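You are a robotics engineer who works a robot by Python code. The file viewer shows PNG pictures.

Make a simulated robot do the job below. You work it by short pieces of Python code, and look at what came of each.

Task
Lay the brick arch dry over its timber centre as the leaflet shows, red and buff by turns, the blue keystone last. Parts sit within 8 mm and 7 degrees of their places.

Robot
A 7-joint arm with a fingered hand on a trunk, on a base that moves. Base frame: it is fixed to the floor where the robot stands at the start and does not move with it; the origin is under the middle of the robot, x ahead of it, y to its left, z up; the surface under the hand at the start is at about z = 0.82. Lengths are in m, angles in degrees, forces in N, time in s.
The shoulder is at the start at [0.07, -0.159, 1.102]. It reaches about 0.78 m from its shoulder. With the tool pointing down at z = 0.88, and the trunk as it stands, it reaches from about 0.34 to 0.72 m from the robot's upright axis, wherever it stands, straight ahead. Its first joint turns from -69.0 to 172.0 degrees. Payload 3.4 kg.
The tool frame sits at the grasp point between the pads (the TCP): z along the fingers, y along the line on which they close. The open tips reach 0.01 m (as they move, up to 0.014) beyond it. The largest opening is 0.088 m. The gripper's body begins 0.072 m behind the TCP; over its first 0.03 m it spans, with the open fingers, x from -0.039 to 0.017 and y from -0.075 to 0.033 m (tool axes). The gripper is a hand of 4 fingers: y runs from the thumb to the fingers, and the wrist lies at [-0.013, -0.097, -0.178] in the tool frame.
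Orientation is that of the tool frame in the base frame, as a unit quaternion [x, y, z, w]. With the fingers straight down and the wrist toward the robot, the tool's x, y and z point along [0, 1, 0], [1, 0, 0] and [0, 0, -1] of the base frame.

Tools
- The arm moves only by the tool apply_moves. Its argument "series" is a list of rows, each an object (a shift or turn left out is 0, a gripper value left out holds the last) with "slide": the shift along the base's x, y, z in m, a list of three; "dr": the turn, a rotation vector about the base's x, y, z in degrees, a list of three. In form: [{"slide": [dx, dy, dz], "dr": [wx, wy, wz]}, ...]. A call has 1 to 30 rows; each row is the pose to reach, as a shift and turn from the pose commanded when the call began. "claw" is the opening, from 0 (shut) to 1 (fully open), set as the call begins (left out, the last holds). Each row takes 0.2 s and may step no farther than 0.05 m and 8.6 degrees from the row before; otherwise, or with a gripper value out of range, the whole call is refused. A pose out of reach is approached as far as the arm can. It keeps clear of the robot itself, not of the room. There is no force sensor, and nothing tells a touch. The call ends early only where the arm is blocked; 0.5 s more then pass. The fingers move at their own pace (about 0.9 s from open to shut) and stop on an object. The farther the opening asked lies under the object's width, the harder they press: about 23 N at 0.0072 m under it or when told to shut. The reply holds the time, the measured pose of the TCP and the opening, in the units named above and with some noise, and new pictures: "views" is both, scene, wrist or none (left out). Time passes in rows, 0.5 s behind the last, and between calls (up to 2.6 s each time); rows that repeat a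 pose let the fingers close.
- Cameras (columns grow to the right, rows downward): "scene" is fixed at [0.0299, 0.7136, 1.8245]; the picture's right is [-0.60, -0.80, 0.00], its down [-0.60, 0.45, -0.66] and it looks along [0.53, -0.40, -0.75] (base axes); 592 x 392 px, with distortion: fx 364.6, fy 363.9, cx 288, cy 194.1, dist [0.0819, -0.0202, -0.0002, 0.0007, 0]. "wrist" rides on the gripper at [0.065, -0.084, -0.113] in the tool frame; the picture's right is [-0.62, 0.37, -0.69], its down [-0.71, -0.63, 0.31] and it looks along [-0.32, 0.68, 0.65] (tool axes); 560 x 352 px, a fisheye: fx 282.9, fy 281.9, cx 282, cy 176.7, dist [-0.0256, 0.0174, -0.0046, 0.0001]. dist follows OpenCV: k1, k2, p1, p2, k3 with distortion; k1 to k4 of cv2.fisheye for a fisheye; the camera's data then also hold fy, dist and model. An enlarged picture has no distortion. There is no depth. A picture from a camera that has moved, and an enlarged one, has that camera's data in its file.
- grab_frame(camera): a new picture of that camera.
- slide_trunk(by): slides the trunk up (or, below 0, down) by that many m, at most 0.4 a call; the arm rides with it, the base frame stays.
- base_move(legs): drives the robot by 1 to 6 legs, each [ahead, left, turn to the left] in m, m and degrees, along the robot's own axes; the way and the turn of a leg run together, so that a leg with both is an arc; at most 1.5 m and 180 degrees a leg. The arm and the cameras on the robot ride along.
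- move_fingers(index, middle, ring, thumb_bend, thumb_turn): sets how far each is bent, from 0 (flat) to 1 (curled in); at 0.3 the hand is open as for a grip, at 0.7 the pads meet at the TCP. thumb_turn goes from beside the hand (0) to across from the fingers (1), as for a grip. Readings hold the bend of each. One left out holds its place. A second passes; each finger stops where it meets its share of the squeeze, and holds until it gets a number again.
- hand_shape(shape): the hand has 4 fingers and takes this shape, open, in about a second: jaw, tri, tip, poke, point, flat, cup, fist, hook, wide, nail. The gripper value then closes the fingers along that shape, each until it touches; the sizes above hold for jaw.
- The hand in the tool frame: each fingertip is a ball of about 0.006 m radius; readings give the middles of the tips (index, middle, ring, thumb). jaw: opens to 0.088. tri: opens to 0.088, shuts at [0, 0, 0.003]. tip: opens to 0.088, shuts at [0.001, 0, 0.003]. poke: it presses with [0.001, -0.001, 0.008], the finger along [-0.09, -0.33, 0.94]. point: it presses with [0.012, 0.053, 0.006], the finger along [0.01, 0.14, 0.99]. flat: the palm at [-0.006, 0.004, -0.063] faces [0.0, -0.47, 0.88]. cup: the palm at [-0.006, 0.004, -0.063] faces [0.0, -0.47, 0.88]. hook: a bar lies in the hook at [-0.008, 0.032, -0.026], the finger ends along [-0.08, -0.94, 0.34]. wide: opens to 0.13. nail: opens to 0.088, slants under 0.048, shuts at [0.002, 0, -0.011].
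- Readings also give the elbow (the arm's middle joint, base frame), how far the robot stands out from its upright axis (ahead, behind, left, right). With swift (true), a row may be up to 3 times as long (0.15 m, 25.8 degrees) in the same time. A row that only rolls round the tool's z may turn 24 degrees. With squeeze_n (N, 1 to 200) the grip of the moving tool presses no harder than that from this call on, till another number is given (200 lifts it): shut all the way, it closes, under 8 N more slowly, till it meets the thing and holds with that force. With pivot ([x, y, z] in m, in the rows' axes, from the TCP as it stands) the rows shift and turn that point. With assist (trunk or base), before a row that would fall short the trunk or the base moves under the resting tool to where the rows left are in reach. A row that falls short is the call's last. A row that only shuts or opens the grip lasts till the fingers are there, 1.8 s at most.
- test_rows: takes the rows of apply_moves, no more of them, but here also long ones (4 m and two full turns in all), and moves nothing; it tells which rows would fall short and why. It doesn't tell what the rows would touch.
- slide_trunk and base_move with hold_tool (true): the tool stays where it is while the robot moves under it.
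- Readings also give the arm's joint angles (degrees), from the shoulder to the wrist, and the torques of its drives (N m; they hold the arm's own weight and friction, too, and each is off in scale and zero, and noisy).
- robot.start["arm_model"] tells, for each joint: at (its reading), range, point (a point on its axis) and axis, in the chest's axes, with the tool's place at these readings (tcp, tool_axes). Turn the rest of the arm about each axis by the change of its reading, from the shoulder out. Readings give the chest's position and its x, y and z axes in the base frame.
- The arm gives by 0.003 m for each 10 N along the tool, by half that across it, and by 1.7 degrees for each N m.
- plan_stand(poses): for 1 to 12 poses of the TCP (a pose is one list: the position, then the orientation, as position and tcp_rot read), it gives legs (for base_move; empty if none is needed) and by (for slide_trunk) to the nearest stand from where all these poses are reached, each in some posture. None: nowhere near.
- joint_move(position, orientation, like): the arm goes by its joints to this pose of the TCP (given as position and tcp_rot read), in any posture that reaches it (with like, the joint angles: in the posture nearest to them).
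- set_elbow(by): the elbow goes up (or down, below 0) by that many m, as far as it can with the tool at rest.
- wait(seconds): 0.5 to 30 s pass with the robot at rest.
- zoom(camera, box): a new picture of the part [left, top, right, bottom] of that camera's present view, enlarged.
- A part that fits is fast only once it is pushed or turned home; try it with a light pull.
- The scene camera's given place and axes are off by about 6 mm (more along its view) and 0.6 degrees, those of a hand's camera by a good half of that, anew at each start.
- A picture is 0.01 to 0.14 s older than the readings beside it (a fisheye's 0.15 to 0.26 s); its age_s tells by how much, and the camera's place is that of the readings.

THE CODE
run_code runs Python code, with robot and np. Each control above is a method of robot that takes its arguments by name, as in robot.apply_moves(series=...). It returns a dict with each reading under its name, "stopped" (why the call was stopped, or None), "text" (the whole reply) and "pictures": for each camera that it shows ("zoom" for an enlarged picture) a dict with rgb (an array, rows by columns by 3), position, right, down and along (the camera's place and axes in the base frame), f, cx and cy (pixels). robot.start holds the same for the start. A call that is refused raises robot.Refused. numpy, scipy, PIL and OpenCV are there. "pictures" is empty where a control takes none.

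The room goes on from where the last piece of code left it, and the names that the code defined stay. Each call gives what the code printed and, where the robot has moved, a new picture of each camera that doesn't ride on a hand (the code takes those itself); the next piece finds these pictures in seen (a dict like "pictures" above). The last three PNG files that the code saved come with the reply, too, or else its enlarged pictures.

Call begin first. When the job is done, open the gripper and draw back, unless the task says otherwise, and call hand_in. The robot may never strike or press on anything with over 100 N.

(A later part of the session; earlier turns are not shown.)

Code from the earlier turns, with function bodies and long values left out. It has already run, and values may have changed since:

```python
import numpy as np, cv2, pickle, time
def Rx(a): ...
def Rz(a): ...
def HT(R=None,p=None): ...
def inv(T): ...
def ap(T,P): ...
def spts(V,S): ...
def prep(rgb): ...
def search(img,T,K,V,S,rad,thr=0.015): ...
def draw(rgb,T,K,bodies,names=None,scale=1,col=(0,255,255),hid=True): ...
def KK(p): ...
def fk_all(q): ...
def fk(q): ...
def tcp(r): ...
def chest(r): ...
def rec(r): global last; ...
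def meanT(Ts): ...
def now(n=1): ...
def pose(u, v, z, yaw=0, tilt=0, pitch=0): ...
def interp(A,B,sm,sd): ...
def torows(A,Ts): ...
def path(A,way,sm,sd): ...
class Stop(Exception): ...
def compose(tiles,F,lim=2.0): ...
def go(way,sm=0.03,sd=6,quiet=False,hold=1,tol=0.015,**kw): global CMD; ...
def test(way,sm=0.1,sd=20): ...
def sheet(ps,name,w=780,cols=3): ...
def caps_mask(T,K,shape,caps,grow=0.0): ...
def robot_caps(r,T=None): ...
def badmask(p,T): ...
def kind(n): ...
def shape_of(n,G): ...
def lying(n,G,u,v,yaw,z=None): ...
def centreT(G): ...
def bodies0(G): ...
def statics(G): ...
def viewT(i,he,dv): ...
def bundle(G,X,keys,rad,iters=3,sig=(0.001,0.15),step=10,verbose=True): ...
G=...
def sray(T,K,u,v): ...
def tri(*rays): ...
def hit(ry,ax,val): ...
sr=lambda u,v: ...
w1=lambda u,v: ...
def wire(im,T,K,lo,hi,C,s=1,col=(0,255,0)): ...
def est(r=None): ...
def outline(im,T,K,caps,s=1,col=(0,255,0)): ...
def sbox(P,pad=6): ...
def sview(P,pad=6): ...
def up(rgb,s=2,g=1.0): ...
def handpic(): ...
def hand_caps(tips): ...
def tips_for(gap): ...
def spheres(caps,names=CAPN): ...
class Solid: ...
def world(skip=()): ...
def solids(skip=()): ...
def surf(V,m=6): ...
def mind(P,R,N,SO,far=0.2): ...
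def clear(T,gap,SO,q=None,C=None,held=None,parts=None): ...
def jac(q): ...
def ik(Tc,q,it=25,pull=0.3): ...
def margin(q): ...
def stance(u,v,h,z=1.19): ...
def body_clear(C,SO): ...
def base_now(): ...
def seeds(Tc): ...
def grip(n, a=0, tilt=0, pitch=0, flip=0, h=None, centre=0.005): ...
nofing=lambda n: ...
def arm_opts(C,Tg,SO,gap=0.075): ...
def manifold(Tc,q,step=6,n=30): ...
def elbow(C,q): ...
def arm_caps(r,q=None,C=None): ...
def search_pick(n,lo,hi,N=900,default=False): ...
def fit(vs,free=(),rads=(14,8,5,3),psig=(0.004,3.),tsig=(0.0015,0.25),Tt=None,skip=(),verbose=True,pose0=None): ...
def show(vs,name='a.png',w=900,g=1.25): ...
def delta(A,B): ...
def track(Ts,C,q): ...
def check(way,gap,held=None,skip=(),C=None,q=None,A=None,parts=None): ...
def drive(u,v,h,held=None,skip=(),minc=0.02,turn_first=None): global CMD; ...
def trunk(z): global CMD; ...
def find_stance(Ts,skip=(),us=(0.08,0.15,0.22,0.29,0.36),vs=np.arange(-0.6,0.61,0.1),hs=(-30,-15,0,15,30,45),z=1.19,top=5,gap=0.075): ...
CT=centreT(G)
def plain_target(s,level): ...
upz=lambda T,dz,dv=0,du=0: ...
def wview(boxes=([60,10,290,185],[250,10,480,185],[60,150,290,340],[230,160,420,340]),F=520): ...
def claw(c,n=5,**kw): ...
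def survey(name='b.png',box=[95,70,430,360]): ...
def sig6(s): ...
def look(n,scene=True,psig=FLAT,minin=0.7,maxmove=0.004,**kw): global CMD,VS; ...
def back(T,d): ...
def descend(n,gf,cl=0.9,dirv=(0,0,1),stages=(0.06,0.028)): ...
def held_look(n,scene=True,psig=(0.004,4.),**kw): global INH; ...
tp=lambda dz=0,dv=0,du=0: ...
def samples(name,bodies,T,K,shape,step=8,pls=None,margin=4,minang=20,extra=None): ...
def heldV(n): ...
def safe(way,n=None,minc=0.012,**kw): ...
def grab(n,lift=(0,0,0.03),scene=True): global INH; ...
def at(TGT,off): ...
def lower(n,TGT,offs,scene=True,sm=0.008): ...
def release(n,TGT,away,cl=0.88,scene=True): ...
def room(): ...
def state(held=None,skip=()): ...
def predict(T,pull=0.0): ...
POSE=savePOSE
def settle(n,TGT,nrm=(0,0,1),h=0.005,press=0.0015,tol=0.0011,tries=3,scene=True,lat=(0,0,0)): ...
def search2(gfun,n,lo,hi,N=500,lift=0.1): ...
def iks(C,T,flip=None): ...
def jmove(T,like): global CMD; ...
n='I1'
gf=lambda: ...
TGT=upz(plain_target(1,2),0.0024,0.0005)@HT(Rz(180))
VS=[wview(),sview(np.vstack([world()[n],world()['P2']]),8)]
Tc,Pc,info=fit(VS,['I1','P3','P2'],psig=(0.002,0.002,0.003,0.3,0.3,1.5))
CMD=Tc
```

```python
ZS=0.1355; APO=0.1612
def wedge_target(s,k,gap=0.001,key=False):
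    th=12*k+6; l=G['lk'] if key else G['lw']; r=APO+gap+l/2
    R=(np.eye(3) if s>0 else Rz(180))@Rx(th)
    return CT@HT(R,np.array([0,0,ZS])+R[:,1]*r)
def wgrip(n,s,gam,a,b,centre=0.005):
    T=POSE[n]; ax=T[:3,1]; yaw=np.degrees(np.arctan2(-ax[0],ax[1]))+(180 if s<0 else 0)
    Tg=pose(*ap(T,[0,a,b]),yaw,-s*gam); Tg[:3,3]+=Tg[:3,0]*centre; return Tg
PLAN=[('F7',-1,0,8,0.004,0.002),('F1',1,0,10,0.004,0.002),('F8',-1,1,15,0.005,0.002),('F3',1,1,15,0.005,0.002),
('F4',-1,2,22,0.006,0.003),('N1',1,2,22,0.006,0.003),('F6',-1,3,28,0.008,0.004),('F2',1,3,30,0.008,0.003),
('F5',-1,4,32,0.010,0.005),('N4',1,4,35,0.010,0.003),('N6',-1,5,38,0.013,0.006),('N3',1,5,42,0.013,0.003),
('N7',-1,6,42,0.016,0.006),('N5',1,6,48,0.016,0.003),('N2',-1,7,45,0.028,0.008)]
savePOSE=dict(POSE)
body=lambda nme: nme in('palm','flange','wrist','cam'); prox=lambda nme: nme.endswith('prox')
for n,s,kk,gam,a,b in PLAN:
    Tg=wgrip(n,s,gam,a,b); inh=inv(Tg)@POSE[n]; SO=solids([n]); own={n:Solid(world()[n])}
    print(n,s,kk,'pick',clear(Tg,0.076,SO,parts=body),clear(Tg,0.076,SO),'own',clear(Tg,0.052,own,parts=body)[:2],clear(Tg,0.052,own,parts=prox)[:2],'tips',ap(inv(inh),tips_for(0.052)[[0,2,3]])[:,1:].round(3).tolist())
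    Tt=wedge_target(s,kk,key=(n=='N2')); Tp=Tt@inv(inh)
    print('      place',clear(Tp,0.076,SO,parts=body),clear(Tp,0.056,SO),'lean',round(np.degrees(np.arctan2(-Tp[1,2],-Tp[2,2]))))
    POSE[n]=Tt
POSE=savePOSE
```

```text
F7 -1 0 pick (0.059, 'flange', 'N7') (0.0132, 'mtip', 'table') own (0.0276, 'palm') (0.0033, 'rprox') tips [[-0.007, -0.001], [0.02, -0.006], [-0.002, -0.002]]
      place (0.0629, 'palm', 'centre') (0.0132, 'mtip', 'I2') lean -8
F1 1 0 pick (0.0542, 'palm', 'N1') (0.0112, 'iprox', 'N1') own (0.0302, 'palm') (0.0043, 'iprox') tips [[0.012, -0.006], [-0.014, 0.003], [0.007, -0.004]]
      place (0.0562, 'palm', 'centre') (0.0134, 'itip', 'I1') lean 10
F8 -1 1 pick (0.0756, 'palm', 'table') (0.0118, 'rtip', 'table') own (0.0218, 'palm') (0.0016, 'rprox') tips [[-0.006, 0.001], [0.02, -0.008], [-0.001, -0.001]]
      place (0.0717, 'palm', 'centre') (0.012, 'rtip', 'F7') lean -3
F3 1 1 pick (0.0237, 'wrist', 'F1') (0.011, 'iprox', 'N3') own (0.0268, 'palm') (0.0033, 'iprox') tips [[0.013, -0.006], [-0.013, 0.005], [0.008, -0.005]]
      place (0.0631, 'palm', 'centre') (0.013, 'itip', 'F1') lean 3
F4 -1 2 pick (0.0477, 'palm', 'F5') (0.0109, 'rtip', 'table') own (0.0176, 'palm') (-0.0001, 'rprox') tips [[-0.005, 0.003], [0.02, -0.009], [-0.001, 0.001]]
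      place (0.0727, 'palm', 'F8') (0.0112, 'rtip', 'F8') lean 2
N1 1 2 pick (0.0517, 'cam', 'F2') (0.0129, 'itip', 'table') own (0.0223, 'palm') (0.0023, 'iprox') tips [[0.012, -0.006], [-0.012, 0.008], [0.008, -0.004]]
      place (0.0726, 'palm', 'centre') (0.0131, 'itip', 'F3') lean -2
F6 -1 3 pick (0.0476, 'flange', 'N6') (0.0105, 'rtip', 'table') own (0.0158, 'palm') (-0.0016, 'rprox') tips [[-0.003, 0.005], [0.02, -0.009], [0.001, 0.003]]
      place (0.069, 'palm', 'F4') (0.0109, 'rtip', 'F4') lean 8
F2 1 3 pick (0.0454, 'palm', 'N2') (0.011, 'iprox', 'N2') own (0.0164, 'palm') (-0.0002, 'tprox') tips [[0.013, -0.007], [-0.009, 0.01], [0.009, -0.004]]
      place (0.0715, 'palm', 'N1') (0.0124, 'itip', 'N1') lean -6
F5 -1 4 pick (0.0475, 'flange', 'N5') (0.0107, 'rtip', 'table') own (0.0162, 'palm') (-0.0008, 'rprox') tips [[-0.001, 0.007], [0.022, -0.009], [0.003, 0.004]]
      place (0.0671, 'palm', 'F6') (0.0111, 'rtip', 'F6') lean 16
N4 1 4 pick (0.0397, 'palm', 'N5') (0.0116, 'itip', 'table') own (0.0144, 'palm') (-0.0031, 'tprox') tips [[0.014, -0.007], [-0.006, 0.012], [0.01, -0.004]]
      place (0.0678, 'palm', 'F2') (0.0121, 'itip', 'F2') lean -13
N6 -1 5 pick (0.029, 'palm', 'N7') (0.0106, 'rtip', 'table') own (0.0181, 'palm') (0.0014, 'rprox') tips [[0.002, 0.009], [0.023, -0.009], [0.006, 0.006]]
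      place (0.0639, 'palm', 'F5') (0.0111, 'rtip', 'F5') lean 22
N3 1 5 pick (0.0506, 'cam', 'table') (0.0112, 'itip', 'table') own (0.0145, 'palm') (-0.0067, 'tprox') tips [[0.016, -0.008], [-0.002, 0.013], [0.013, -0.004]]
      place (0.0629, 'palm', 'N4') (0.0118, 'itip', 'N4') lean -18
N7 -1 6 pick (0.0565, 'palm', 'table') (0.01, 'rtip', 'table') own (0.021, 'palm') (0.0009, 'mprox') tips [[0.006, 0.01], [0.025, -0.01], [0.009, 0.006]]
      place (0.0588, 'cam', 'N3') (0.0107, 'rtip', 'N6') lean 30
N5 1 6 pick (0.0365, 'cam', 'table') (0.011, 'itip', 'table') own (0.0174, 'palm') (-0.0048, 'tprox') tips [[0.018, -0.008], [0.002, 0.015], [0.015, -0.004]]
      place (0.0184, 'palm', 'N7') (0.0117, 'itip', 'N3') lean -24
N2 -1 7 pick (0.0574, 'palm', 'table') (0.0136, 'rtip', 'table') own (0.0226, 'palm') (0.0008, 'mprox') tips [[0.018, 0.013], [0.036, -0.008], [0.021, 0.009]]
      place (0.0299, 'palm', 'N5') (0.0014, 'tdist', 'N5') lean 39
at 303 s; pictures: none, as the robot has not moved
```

```python
lib10=r'''
LAID={1:[],-1:[]}
def wtarget(s,k,gap=0.001,key=False):
    T=wedge_target(s,k,gap,key)
    if k>0 and not key:
        Pn=wedge_target(s,k-1,gap); d=ap(inv(Pn),POSE[LAID[s][k-1]][:3,3])
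        T=T@HT(None,[0,0,np.clip(d[2]-d[1]*0.21,-0.004,0.004)])
    return T
def loc(T,r,nn): return (T[:3,1]*r+T[:3,2]*nn).round(4)
def local(n,T):
    d,a=delta(POSE[n],T); return 'u,rad,tan mm',(T[:3,:3].T@d).round(1),'deg',(T[:3,:3].T@a).round(1)
def wsettle(n,TGT,h=0.006,press=0.0015,scene=True):
    bed=TGT[:3,:3]@Rx(-6)@np.array([0,0,1.]); rad=TGT[:3,1]
    for i in range(3):
        lower(n,TGT,[(bed*h+rad*0.0012).round(4)],scene,sm=0.005)
        e=POSE[n][:3,3]-TGT[:3,3]-rad*0.0012; el=e-bed*(e@bed)
        if np.linalg.norm(el)<0.0013 and np.linalg.norm(delta(POSE[n],TGT)[1])<1.2: break
    go(HT(None,-bed*(e@bed+press)-0.5*el-rad*0.0008)@CMD,sm=0.003,quiet=True,tol=0.008); held_look(n,scene,psig=(0.001,1.),verbose=False)
    print(' seated',local(n,TGT),'tq',last['joint torques'][:5])
    ex=(POSE[n][:3,3]-TGT[:3,3])@bed
    if ex>0.002:
        go(HT(None,-bed*0.002)@CMD,quiet=True,tol=0.008); held_look(n,scene,psig=(0.001,1.),verbose=False); print(' seated2',local(n,TGT),'tq',last['joint torques'][:5])
def wplace(n,s,k,pre=[],scene=True):
    global TGT
    TGT=wtarget(s,k)
    safe(pre+[at(TGT,loc(TGT,0.05,0.05)+[0,0,0.02]),at(TGT,loc(TGT,0.02,0.03))],n,minc=0.008,quiet=True)
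    held_look(n,scene); print(local(n,TGT))
    lower(n,TGT,[loc(TGT,0.006,0.014)],scene)
    wsettle(n,TGT,scene=scene)
def wfree(n,s,k,scene=True):
    claw(0.88,5); go(back(CMD,0.055),sm=0.012,quiet=True,tol=0.012)
    look(n,scene,psig=(0.003,2.),maxmove=0.008); LAID[s][k:]=[n]
    print('PLACED',n,local(n,wedge_target(s,k,0)))
def wpick(n,s,gam,a,b,pre=[],cl=0.87,scene=True):
    gf=lambda: wgrip(n,s,gam,a,b); dv=np.array([0,0,1.])
    safe(pre+[upz(gf(),0.12),upz(gf(),0.075)],quiet=True)
    print(' descent',check([gf()],0.088*cl,skip=[n]))
    descend(n,gf,cl,stages=(0.07,0.036))
    grab(n,(0,0,0.03))
'''
open('lib10.py','w').write(lib10); exec(lib10)
safe([pose(0.58,0.02,1.06,0,0)],quiet=True)
drive(0.15,-0.42,0); trunk(1.17)
wpick('F7',-1,8,0.004,0.002); show(VS)
```

```text
path [((0.1047, 'itip', 'I1'), 11)]
base [ 0.1502 -0.41    0.    ] sweep (0.062, 'base', 'legR')
 path [((0.085, 'rtip', 'F7'), 8), ((0.0424, 'rtip', 'F7'), 10)]
 descent [((0.0133, 'mtip', 'table'), 10, np.float64(0.0))]
  tool corr mm [-0.4 -2.   1.5] deg [ 0.13  0.2  -0.02] n 955 in 0.94
  F7 moved mm [ 0.1  0.  -0. ] deg [0. 0. 0.] n 221 in 0.97 sd [0.1 0.2 0.1]
 stage 0.07 off (array([ 1.2, -1.3,  1.7]), array([ 0.1, -0.1, -0.1]))
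  tool corr mm [-0.5 -1.3  0.4] deg [ 0.1  0.3 -0. ] n 980 in 0.92
  F7 moved mm [ 0. -0. -0.] deg [0. 0. 0.] n 226 in 0.96 sd [0.1 0.2 0.1]
 stage 0.036 off (array([ 1.5,  0.2, -0.2]), array([ 0.1, -0. , -0.1]))
  tool corr mm [-0.2 -2.   2. ] deg [ 0.08  0.18 -0.05] n 933 in 0.90
  F7 moved mm [ 0.1 -0.  -0. ] deg [0.  0.  0.1] n 200 in 0.95 sd [0.1 0.2 0.1]
 at grip, off (array([-3. , -0.7,  0.8]), array([-0.1,  0.4, -0.2]))
  tool corr mm [ 0.2 -1.9 -3.2] deg [ 0.09  0.3  -0.03] n 986 in 0.94
  F7 moved mm [-0.5 -2.  -1.1] deg [ 3.   0.7 -1.1] n 215 in 0.73 sd [0.2 0.2 0.3]
  in-hand change (tool axes) (array([ 0.2, -0.7, -2.1]), array([0.2, 2.9, 1.1])) gap 0.0458
at 319 s; pictures: scene, a.png
```

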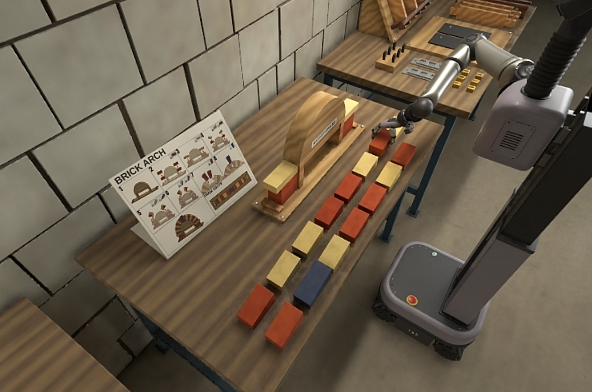

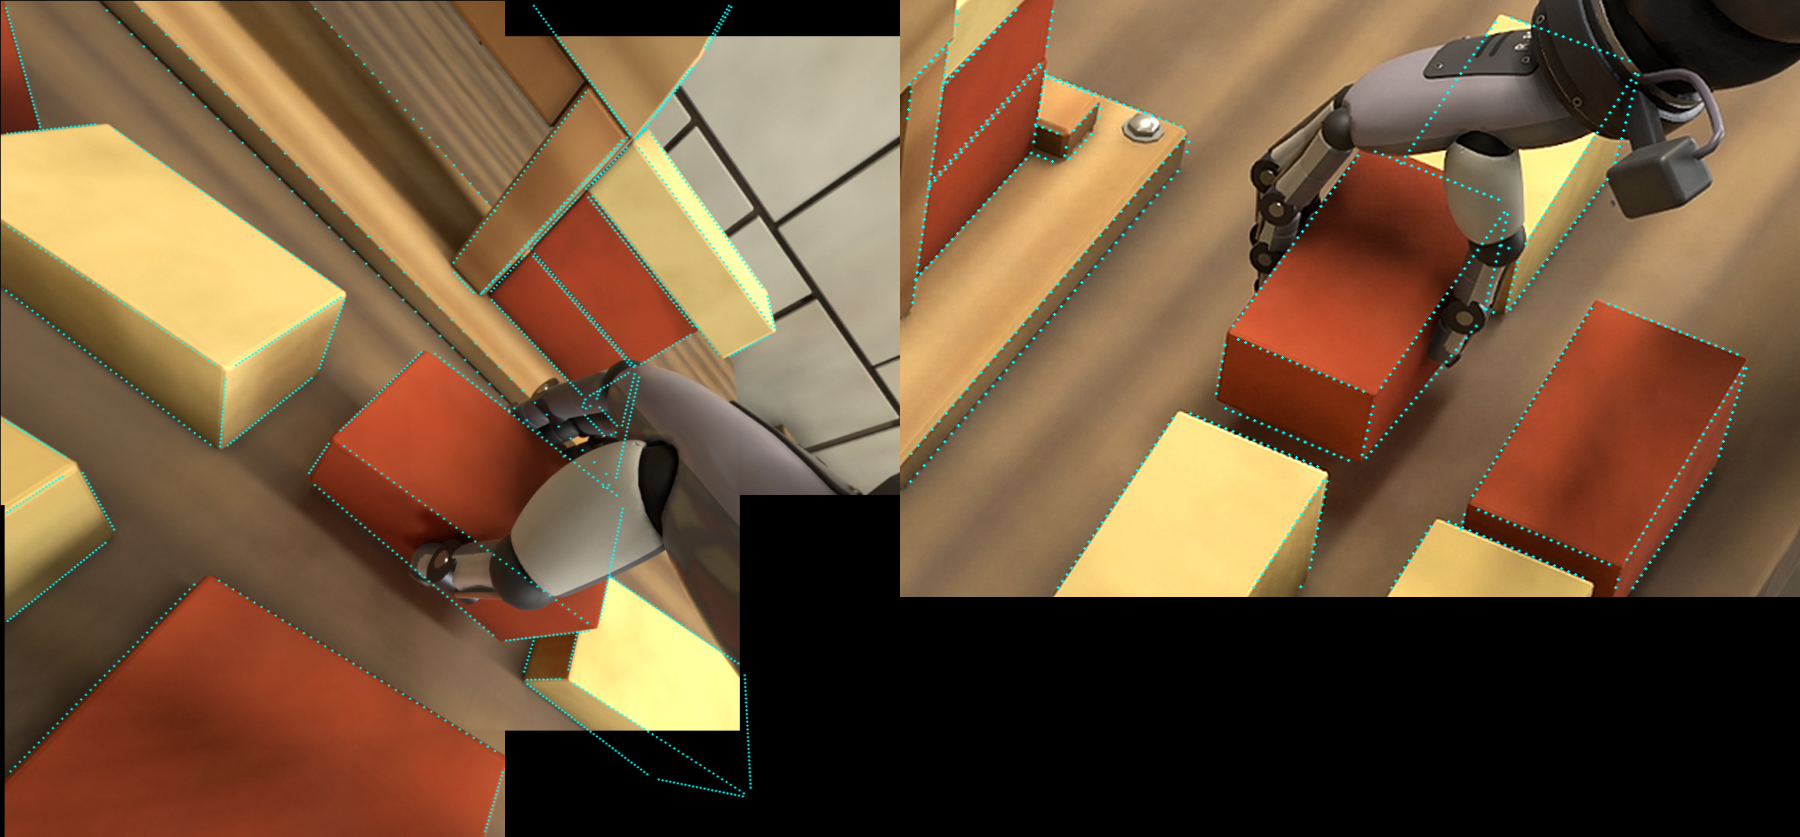

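```python
n='F7'
safe([upz(CMD,0.13,-0.03,0.02)],n,quiet=True); held_look(n); va=VS
wplace(n,-1,0); show(va[:1]+VS,w=800)
```

```text
path [((0.0284, 'held', 'F8'), 11)]
at [ 0.5936 -0.488   1.0045] err mm [-1.5  4.1  3.8] deg [-0.1 -0.2  0.2] q [108.5, 56.7, 70.6, 132.9, -121.8, -66.8, 87.7] gap 0.0458
  tool corr mm [-0.4 -2.4 -0.5] deg [ 0.1   0.21 -0.  ] n 779 in 0.96
  F7 moved mm [-0.4 -3.3 -1.1] deg [-1.7  0.   0.8] n 204 in 0.99 sd [0.2 0.3 0.3]
  in-hand change (tool axes) (array([-0.9,  0. ,  0.4]), array([-0.1, -1.8, -0.8])) gap 0.0458
 path [((0.046, 'held', 'centre'), 15), ((0.0214, 'held', 'centre'), 53)]
  tool corr mm [ 2.5 -2.   0.9] deg [0.02 0.09 0.04] n 628 in 0.96
  F7 moved mm [ 2.3 -1.6  0.4] deg [ 0.2  0.1 -0.1] n 166 in 0.95 sd [0.2 0.3 0.4]
  in-hand change (tool axes) (array([ 0.3, -0.2,  0.5]), array([-0. ,  0.2,  0.1])) gap 0.0456
('u,rad,tan mm', array([-5.4, 22.8, 31. ]), 'deg', array([-0. ,  0.2, -0.1]))
  in-hand change (tool axes) (array([ 0. , -0.1,  0.1]), array([-0.1,  0.1,  0. ])) gap 0.0456
 at [-0.     -0.0045  0.0146] brick off (array([-0.4, -0.5, -1. ]), array([ 0.1, -0.3, -0.1])) tq [13.78, -0.55, 6.94, -1.45, -0.58]
at [ 0.7542 -0.4611  0.9865] err mm [-2.6  5.3 -0.5] deg [ 0.1 -0.1  0.3] q [100.9, 34.3, 72.2, 90.1, -112.3, -54.6, 68.6] gap 0.0456
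  in-hand change (tool axes) (array([-0.4,  0.2,  0.1]), array([-0. ,  0.2, -0.1])) gap 0.0456
 at [-0.     -0.0012  0.0061] brick off (array([-0.6,  0.2, -1.7]), array([0.2, 0.2, 0.4])) tq [13.74, 0.42, 7.04, -1.27, -0.55]
  in-hand change (tool axes) (array([ 1.1, -0.1, -0. ]), array([-0.3,  0. ,  1.7])) gap 0.0458
 seated ('u,rad,tan mm', array([ 0.3, -0.6, -0.5]), 'deg', array([-0.4, -0. , -1.3])) tq [13.3, -1.25, 6.72, -1.12, -0.35]
at 326 s; pictures: scene, a.png
```

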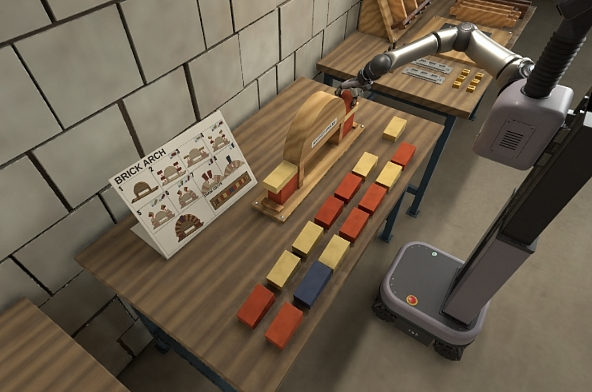

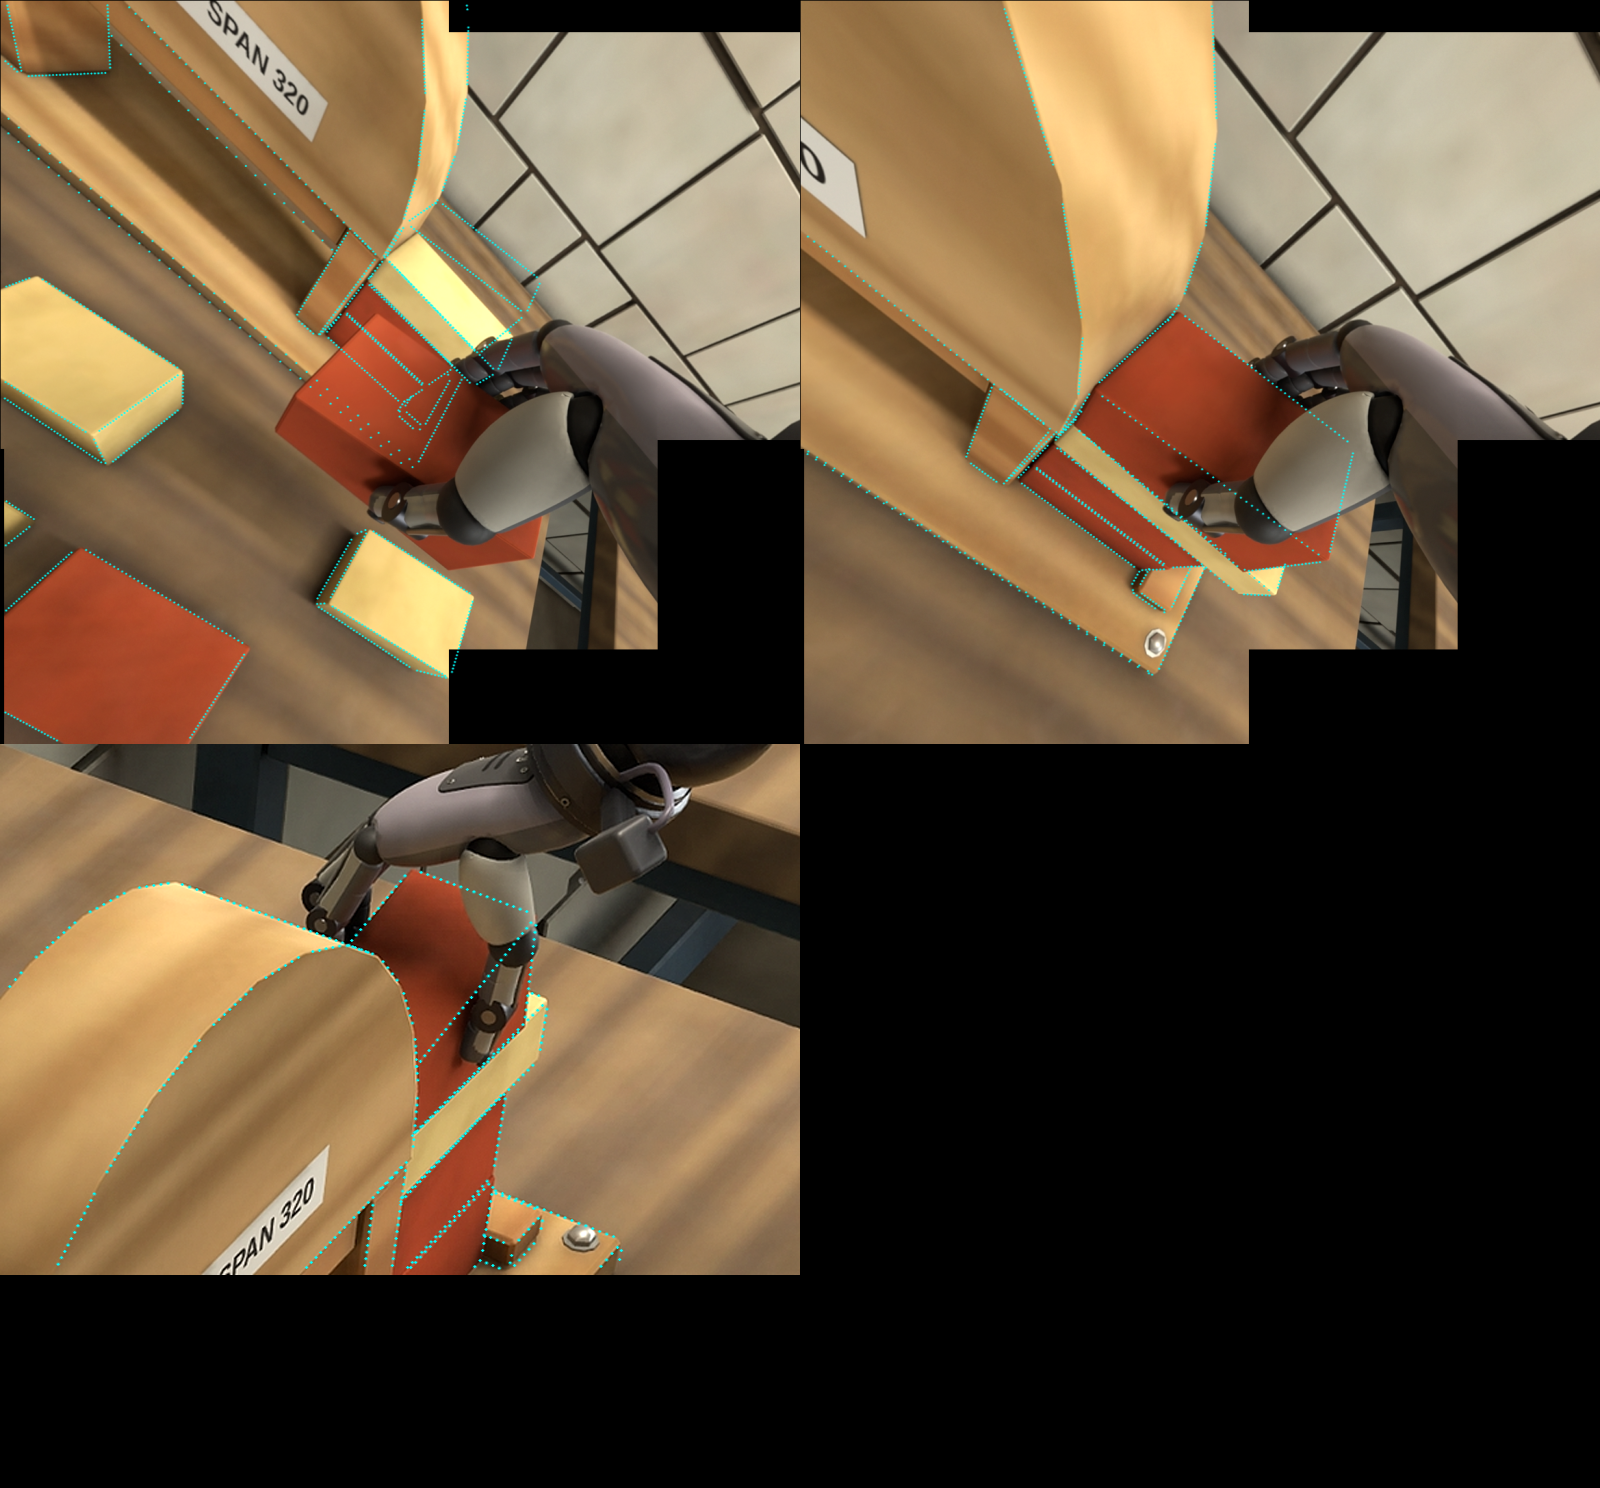

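```python
wfree(n,-1,0); show(VS)
for nn,s,kk,gam,a,b in PLAN:
    if s>0 and kk in(0,1,2):
        g=wgrip(nn,s,gam,a,b); print(nn,*find_stance([g,upz(g,0.12)],[nn],top=4,us=(0.0,0.08,0.15,0.22,0.29),hs=(0,15,30,45,60),z=1.19),sep='\n   ')
```

```text
tool corr mm [ 0.7 -1.7 -2.4] deg [0.03 0.1  0.08] n 558 in 0.94
  F7 moved mm [-0.1  0.4  0.3] deg [-0.2 -0.4  0. ] n 180 in 0.99 sd [0.2 0.3 0.5]
PLACED F7 ('u,rad,tan mm', array([ 0.4,  0.1, -0.2]), 'deg', array([-0.2,  0.4, -1.3]))
F1
   (46.7, (0.29, -0.0, 45), [[84, 24, 66, 79, -46, -54, -106], [97, 29, 71, 88, -44, -62, -95]])
   (46.2, (0.22, -0.0, 60), [[87, 47, 63, 79, -42, -58, -115], [99, 54, 69, 89, -45, -69, -102]])
   (45.1, (0.22, 0.1, 45), [[88, 43, 61, 90, -47, -57, -115], [100, 50, 68, 99, -46, -69, -104]])
   (44.3, (0.29, 0.1, 30), [[86, 21, 64, 90, -51, -54, -106], [99, 26, 71, 100, -45, -62, -97]])
F3
   (38.1, (0.15, -0.3, 60), [[82, 42, 67, 57, -35, -67, -130], [95, 49, 70, 69, -40, -75, -117]])
   (38.1, (0.15, -0.2, 45), [[84, 39, 65, 70, -40, -66, -130], [97, 45, 70, 80, -41, -74, -118]])
   (38.1, (0.15, -0.2, 60), [[88, 62, 59, 82, -40, -61, -130], [100, 70, 68, 92, -46, -74, -115]])
   (38.1, (0.15, -0.1, 30), [[85, 35, 64, 76, -44, -68, -133], [97, 41, 70, 86, -42, -77, -122]])
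N1
   (np.float64(50.9), (0.22, -0.1, 60), [[84, 33, 65, 78, -40, -41, -113], [97, 39, 70, 88, -45, -49, -99]])
   (49.2, (0.15, -0.0, 45), [[84, 31, 65, 80, -40, -49, -123], [97, 37, 70, 90, -41, -57, -110]])
   (47.7, (0.15, -0.1, 60), [[82, 34, 67, 65, -35, -51, -124], [95, 40, 70, 77, -40, -59, -110]])
   (45.0, (0.15, 0.1, 30), [[85, 28, 63, 89, -44, -50, -124], [98, 34, 69, 99, -42, -58, -113]])
at 330 s; pictures: scene, a.png
```

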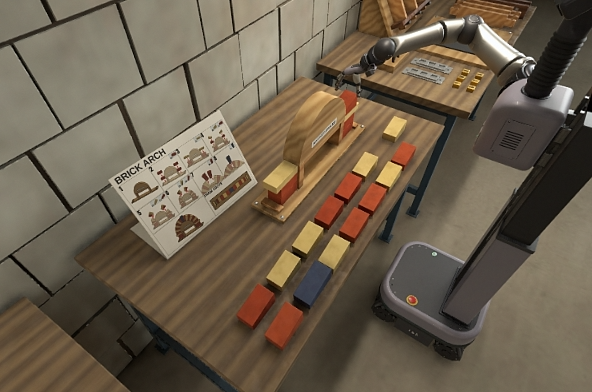

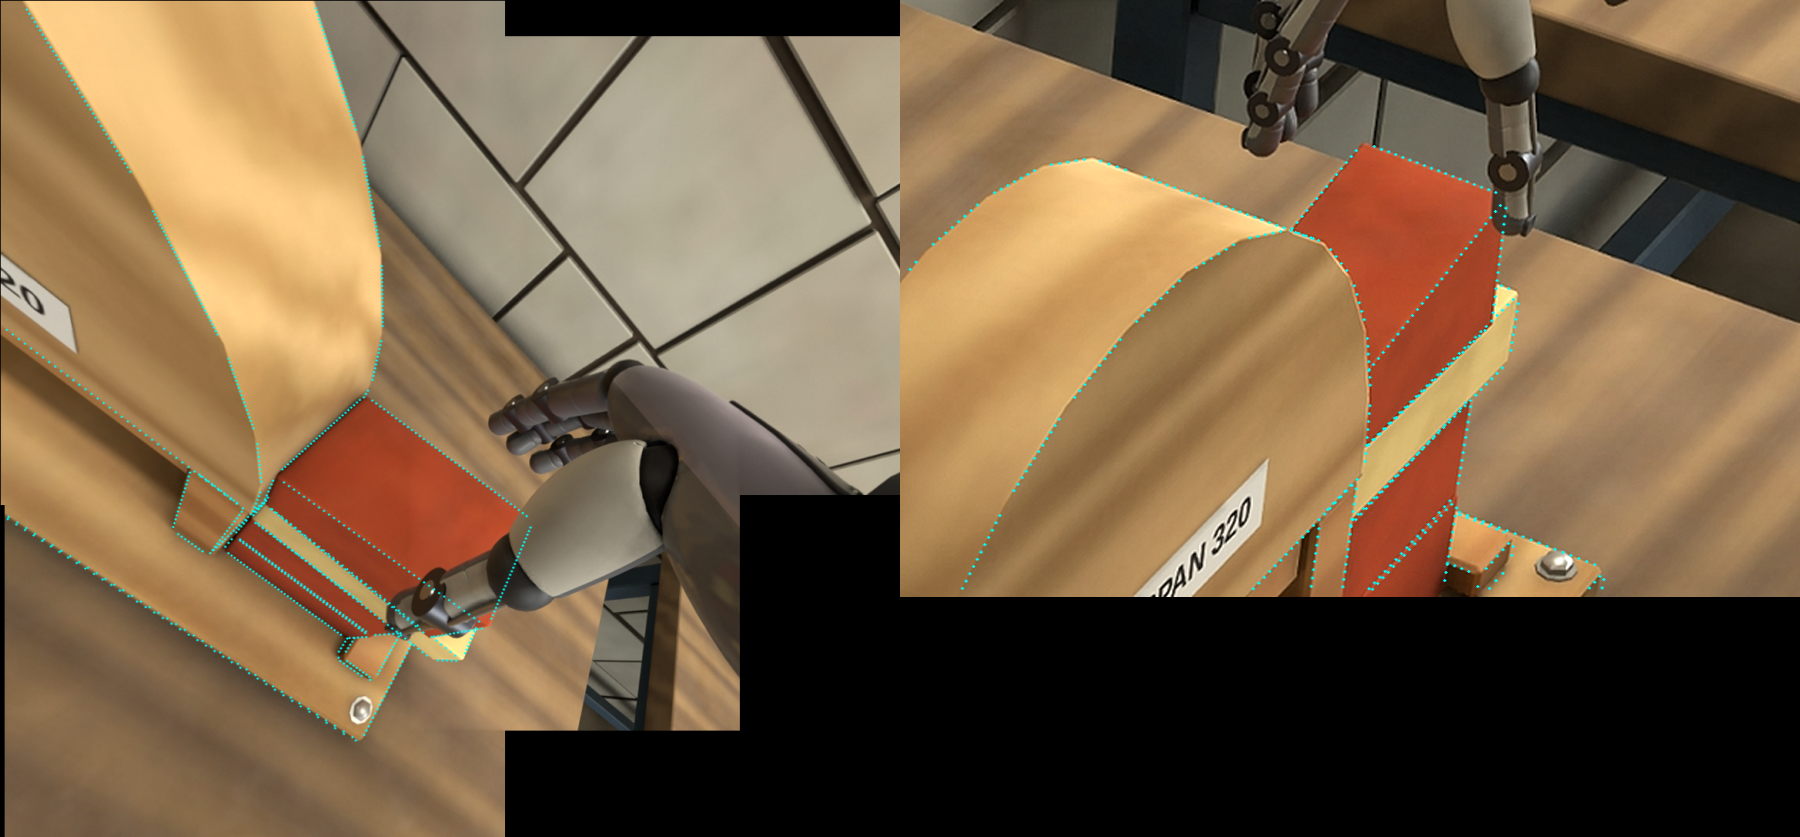

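```python
WR=np.array([-0.0126,-0.097,-0.178])
def wp(W,yaw,tilt=0):
    T=pose(0,0,0,yaw,tilt); T[:3,3]=np.array(W)-T[:3,:3]@WR; return T
def carry_pose(z=1.08,ahead=0.45,left=-0.05,tilt=0):
    b=base_now(); p=np.array([b[0],b[1],z])+Rz(b[2])@[ahead,left,0]; return pose(*p,b[2],tilt)
safe([upz(CMD,0.03,-0.01),upz(CMD,0.04,-0.03,-0.08),carry_pose()],quiet=True)
drive(0.15,0.02,30); trunk(1.19)
Wl=[0.55,0.20,1.22]
wpick('F1',1,10,0.004,0.002,pre=[wp(Wl,y) for y in (30,70,110,150)]); state(skip=['F1']); show(VS)
```

```text
path [((0.031, 'rtip', 'F7'), 55), ((0.0425, 'rtip', 'F7'), 32), ((0.0573, 'rtip', 'F7'), 18)]
base [ 0.1508  0.0276 29.4   ] sweep (0.0656, 'base', 'legR')
 path [((0.1681, 'itip', 'F1'), 22), ((0.1584, 'mtip', 'F1'), 35), ((0.1599, 'mtip', 'N1'), 35), ((0.1574, 'mtip', 'N1'), 36), ((0.0864, 'itip', 'F1'), 23), ((0.0437, 'itip', 'F1'), 22)]
 descent [((0.011, 'iprox', 'N1'), 12, np.float64(0.0038))]
  tool corr mm [-1.1 -1.8  0.3] deg [ 0.07  0.02 -0.01] n 432 in 1.00
  F1 moved mm [0.  0.1 0. ] deg [-0.  -0.   0.1] n 244 in 0.99 sd [0.1 0.2 0.1]
 stage 0.07 off (array([-3. ,  1.1, -0.1]), array([ 0.3, -0. , -0.1]))
  tool corr mm [-1.  -1.4  1.1] deg [0.1  0.05 0.07] n 350 in 0.99
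  F1 moved mm [-0.  0. -0.] deg [-0. -0.  0.] n 240 in 1.00 sd [0.1 0.2 0.1]
 stage 0.036 off (array([-0.4, -1.3, -0.3]), array([ 0.2,  0.1, -0.1]))
at [0.5832 0.3397 0.8697] err mm [ 0.9 -2.  12.2] deg [-0.1  0.  -0. ] q [76.0, -11.4, 86.7, 9.0, -58.1, -94.7, -135.5] gap 0.0748
time: 347.3
position: [0.4435, 0.5088, 0.8697]
tcp_rot: [0.808, -0.583, -0.07, -0.05]
finger_gap: 0.0748
shape: jaw
bend: [0.35, 0.36, 0.35, 0.37, 0.98]
fingertips: [[0.0045, 0.044, 0.0031], [-0.0093, 0.0438, 0.0029], [-0.0235, 0.045, 0.001], [-0.0001, -0.045, 0.0015]]
joint angles: [76.0, -11.4, 86.7, 9.0, -58.1, -94.7, -135.5]
joint torques: [12.51, -1.77, 0.73, 0.21, 0.38, -0.18, 0.0]
elbow: [0.4081, 0.2674, 1.1185]
out of reach, approached as far as the arm can: row 2 (row 2: the arm is stretched; short by 0.005 m and 0.0 degrees)
joints allow a turn about the tool's z of: [0.0, 0.0]
trunk travel left (down, up): [-0.804, 0.036]
robot x, y, heading: [0.134, 0.0745, 48.1]
stands out: [0.66, 0.258, 0.259, 0.262]
chest position: [0.1353, 0.0742, 1.183]
chest axes: [[0.6694, 0.7429, -0.0011], [-0.7429, 0.6694, 0.0007], [0.0012, 0.0004, 1.0]]
Traceback (most recent call last):
  File "code64", line 10, in <module>
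    wpick('F1',1,10,0.004,0.002,pre=[wp(Wl,y) for y in (30,70,110,150)]); state(skip=['F1']); show(VS)
    ~~~~~^^^^^^^^^^^^^^^^^^^^^^^^^^^^^^^^^^^^^^^^^^^^^^^^^^^^^^^^^^^^^^^
Stop: short
at 347 s; pictures: scene, 810_zoom.png, 811_zoom.png, 812_zoom.png
```

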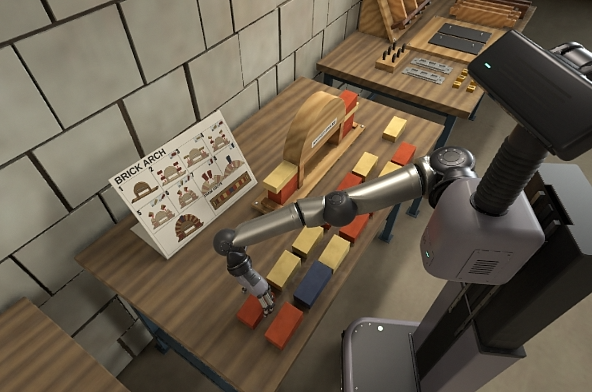

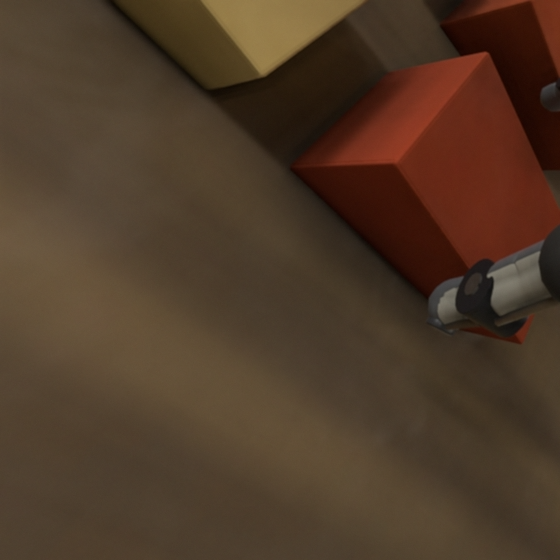

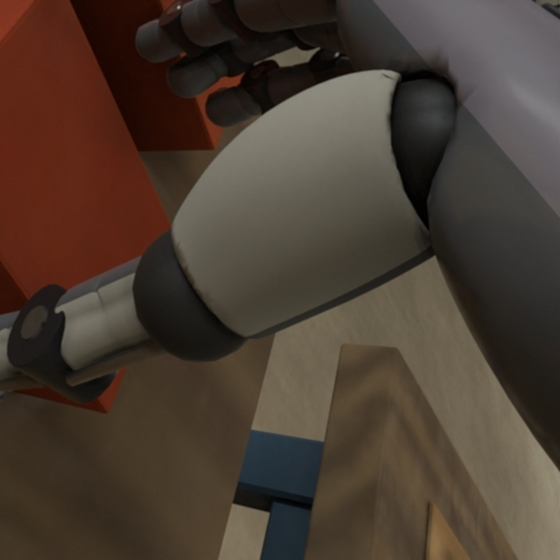

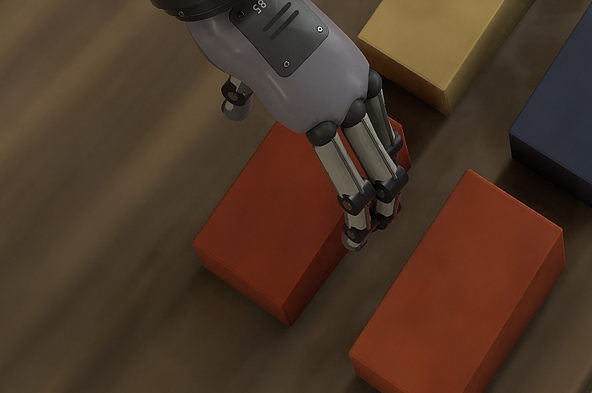

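```python
s10=open('lib10.py').read()
s10=s10.replace("""    safe(pre+[upz(gf(),0.12),upz(gf(),0.075)],quiet=True)
    print(' descent',check([gf()],0.088*cl,skip=[n]))""","""    tx=test(pre+[upz(gf(),0.12),upz(gf(),-0.01)])['text']
    if not tx.startswith('every'): print(tx); raise Stop('reach')
    safe(pre+[upz(gf(),0.12),upz(gf(),0.075)],quiet=True)
    c=check([gf()],0.088*cl,skip=[n]); print(' descent',c)
    if c[0][0][0]<0.005: raise Stop('descent tight')""")
s10=s10.replace("    TGT=wtarget(s,k)\n","""    TGT=wtarget(s,k)
    tx=test(pre+[at(TGT,loc(TGT,0.05,0.05)+[0,0,0.02]),at(TGT,loc(TGT,-0.005,-0.01))])['text']
    if not tx.startswith('every'): print(tx); raise Stop('reach')
""").replace("LAID={1:[],-1:[]}\n","")
open('lib10.py','w').write(s10); exec(s10)
look('F1'); go(upz(CMD,0.08),sm=0.015)
drive(0.21,0.10,35)
wpick('F1',1,10,0.004,0.002); state(skip=['F1']); show(VS)
```

```text
tool corr mm [-0.3 -0.5  0. ] deg [0.19 0.04 0.01] n 337 in 1.00
  F1 moved mm [ 0. -0.  0.] deg [-0.  0.  0.] n 240 in 0.99 sd [0.1 0.2 0.1]
at [0.5839 0.3405 0.9495] err mm [ 1.5 -0.6  0.6] deg [-0.3 -0.  -0. ] q [84.8, 2.2, 88.3, 36.5, -54.7, -93.8, -119.8] gap 0.0748
base [ 0.2089  0.0976 34.8   ] sweep (0.0727, 'itip', 'F1')
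 path [((0.0859, 'itip', 'F1'), 26), ((0.0431, 'itip', 'F1'), 43)]
 descent [((0.0111, 'iprox', 'N1'), 42, np.float64(0.0))]
  tool corr mm [-1.2 -0.7  0.3] deg [ 0.06 -0.02 -0.03] n 435 in 0.99
  F1 moved mm [ 0.  -0.1  0. ] deg [-0. -0. -0.] n 251 in 0.98 sd [0.1 0.2 0.1]
 stage 0.07 off (array([-2.6, -0.1,  2.5]), array([0.1, 0.2, 0.1]))
  tool corr mm [-0.7 -1.4  0.4] deg [0.07 0.08 0.09] n 343 in 0.99
  F1 moved mm [-0.   0.1  0. ] deg [-0. -0. -0.] n 231 in 0.98 sd [0.1 0.2 0.1]
 stage 0.036 off (array([ 1.9, -1.3, -1.2]), array([ 0. , -0.4,  0.2]))
  tool corr mm [ 0.1 -0.9  0.8] deg [0.   0.09 0.1 ] n 336 in 1.00
  F1 moved mm [ 0. -0.  0.] deg [-0.   0.   0.1] n 230 in 0.99 sd [0.2 0.2 0.1]
 at grip, off (array([ 0.4, -1.1,  1.6]), array([-0.3,  0.1,  0. ]))
  tool corr mm [ 0.5 -0.8 -1. ] deg [ 0.13 -0.07  0.05] n 324 in 1.00
  F1 moved mm [ 1.4 -2.1  0.4] deg [-0.3  0.8 -1.7] n 240 in 0.96 sd [0.2 0.2 0.4]
  in-hand change (tool axes) (array([ 1.1, -0.9, -1.6]), array([-0.6,  0.5,  1.9])) gap 0.0445
  tcp [0.5824 0.3412 0.8733] elbow [0.632  0.0414 1.1229] chest z 1.18 arm (0.1444, 'upper', 'I1') hand (0.076, 'palm', 'N1') q [77.4, 33.3, 84.6, 82.9, -59.8, -73.9, -107.0]
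at 360 s; pictures: scene, a.png
```

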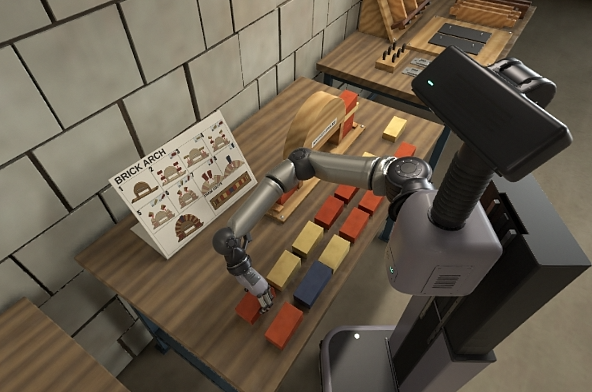

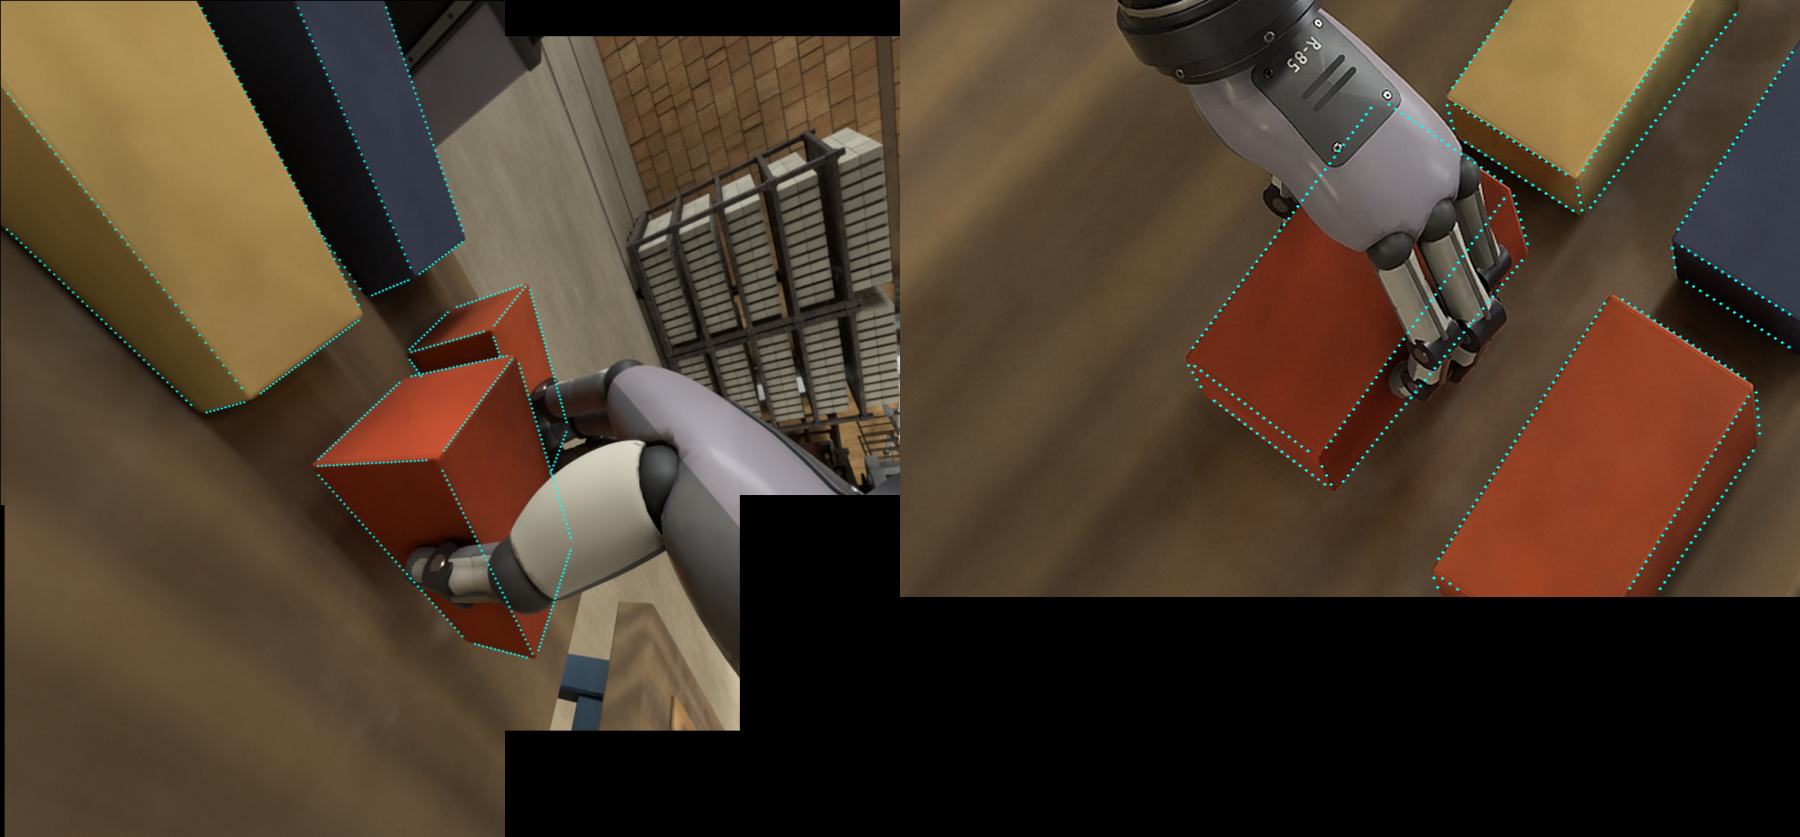

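```python
n='F1'; Wl=[0.62,0.27,1.21]
safe([upz(CMD,0.1)]+[wp(Wl,y,-8) for y in (150,110,70,30,5)],n,quiet=True); held_look(n)
wplace(n,1,0); show(VS)
```

```text
path [((0.0313, 'held', 'F2'), 40), ((0.0915, 'held', 'N1'), 33), ((0.1361, 'held', 'N1'), 32), ((0.148, 'held', 'N1'), 32), ((0.1716, 'held', 'F2'), 31), ((0.1607, 'held', 'F2'), 23)]
  tool corr mm [0.5 2.5 0.7] deg [0.41 0.15 0.89] n 336 in 0.96
  F1 moved mm [ 0.9  1.9 -0.2] deg [0.7 0.6 1. ] n 226 in 0.95 sd [0.3 0.3 0.6]
  in-hand change (tool axes) (array([-0.5,  0.2,  0.9]), array([ 0.4,  0.4, -0.2])) gap 0.0448
 path [((0.0597, 'held', 'centre'), 18), ((0.0214, 'held', 'centre'), 17)]
at [ 0.7571 -0.0186  1.0135] err mm [-4.6 -2.5  1.2] deg [-0.4 -0.  -1. ] q [125.7, 103.9, 60.9, 128.0, -129.4, -88.3, 54.1] gap 0.0446
  tool corr mm [1.  0.2 0.5] deg [-0.13  0.05  0.04] n 601 in 0.89
  F1 moved mm [ 1.3 -0.6  0.4] deg [-0.4  0.7  1. ] n 237 in 0.94 sd [0.3 0.4 0.5]
  in-hand change (tool axes) (array([-0.8,  0.3,  0.2]), array([ 0.5, -0.2, -1.1])) gap 0.0446
('u,rad,tan mm', array([-2.4, 18.1, 31.8]), 'deg', array([-0.7,  0.7,  0. ]))
  in-hand change (tool axes) (array([ 0.1, -0.1, -0.1]), array([-0.,  0., -0.])) gap 0.0446
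 at [0.     0.0045 0.0146] brick off (array([ 1.2,  0.3, -0.4]), array([ 0.1, -0. ,  0.1])) tq [3.98, -5.08, 6.22, 0.44, -0.84]
  in-hand change (tool axes) (array([ 0.6, -1.4, -0.3]), array([0.5, 0.3, 0.8])) gap 0.0447
 at [0.     0.0012 0.0061] brick off (array([-0.5,  1.1, -0.8]), array([ 0.4,  0.2, -0.7])) tq [3.95, -5.1, 6.23, 1.25, -0.85]
  in-hand change (tool axes) (array([-0.2,  1.3, -0. ]), array([-0.3, -0.5, -0.2])) gap 0.0447
 seated ('u,rad,tan mm', array([ 0.6,  0.8, -0.1]), 'deg', array([ 0. , -0.1, -0.5])) tq [2.61, -4.0, 4.73, -0.05, -0.35]
at 374 s; pictures: scene, a.png
```

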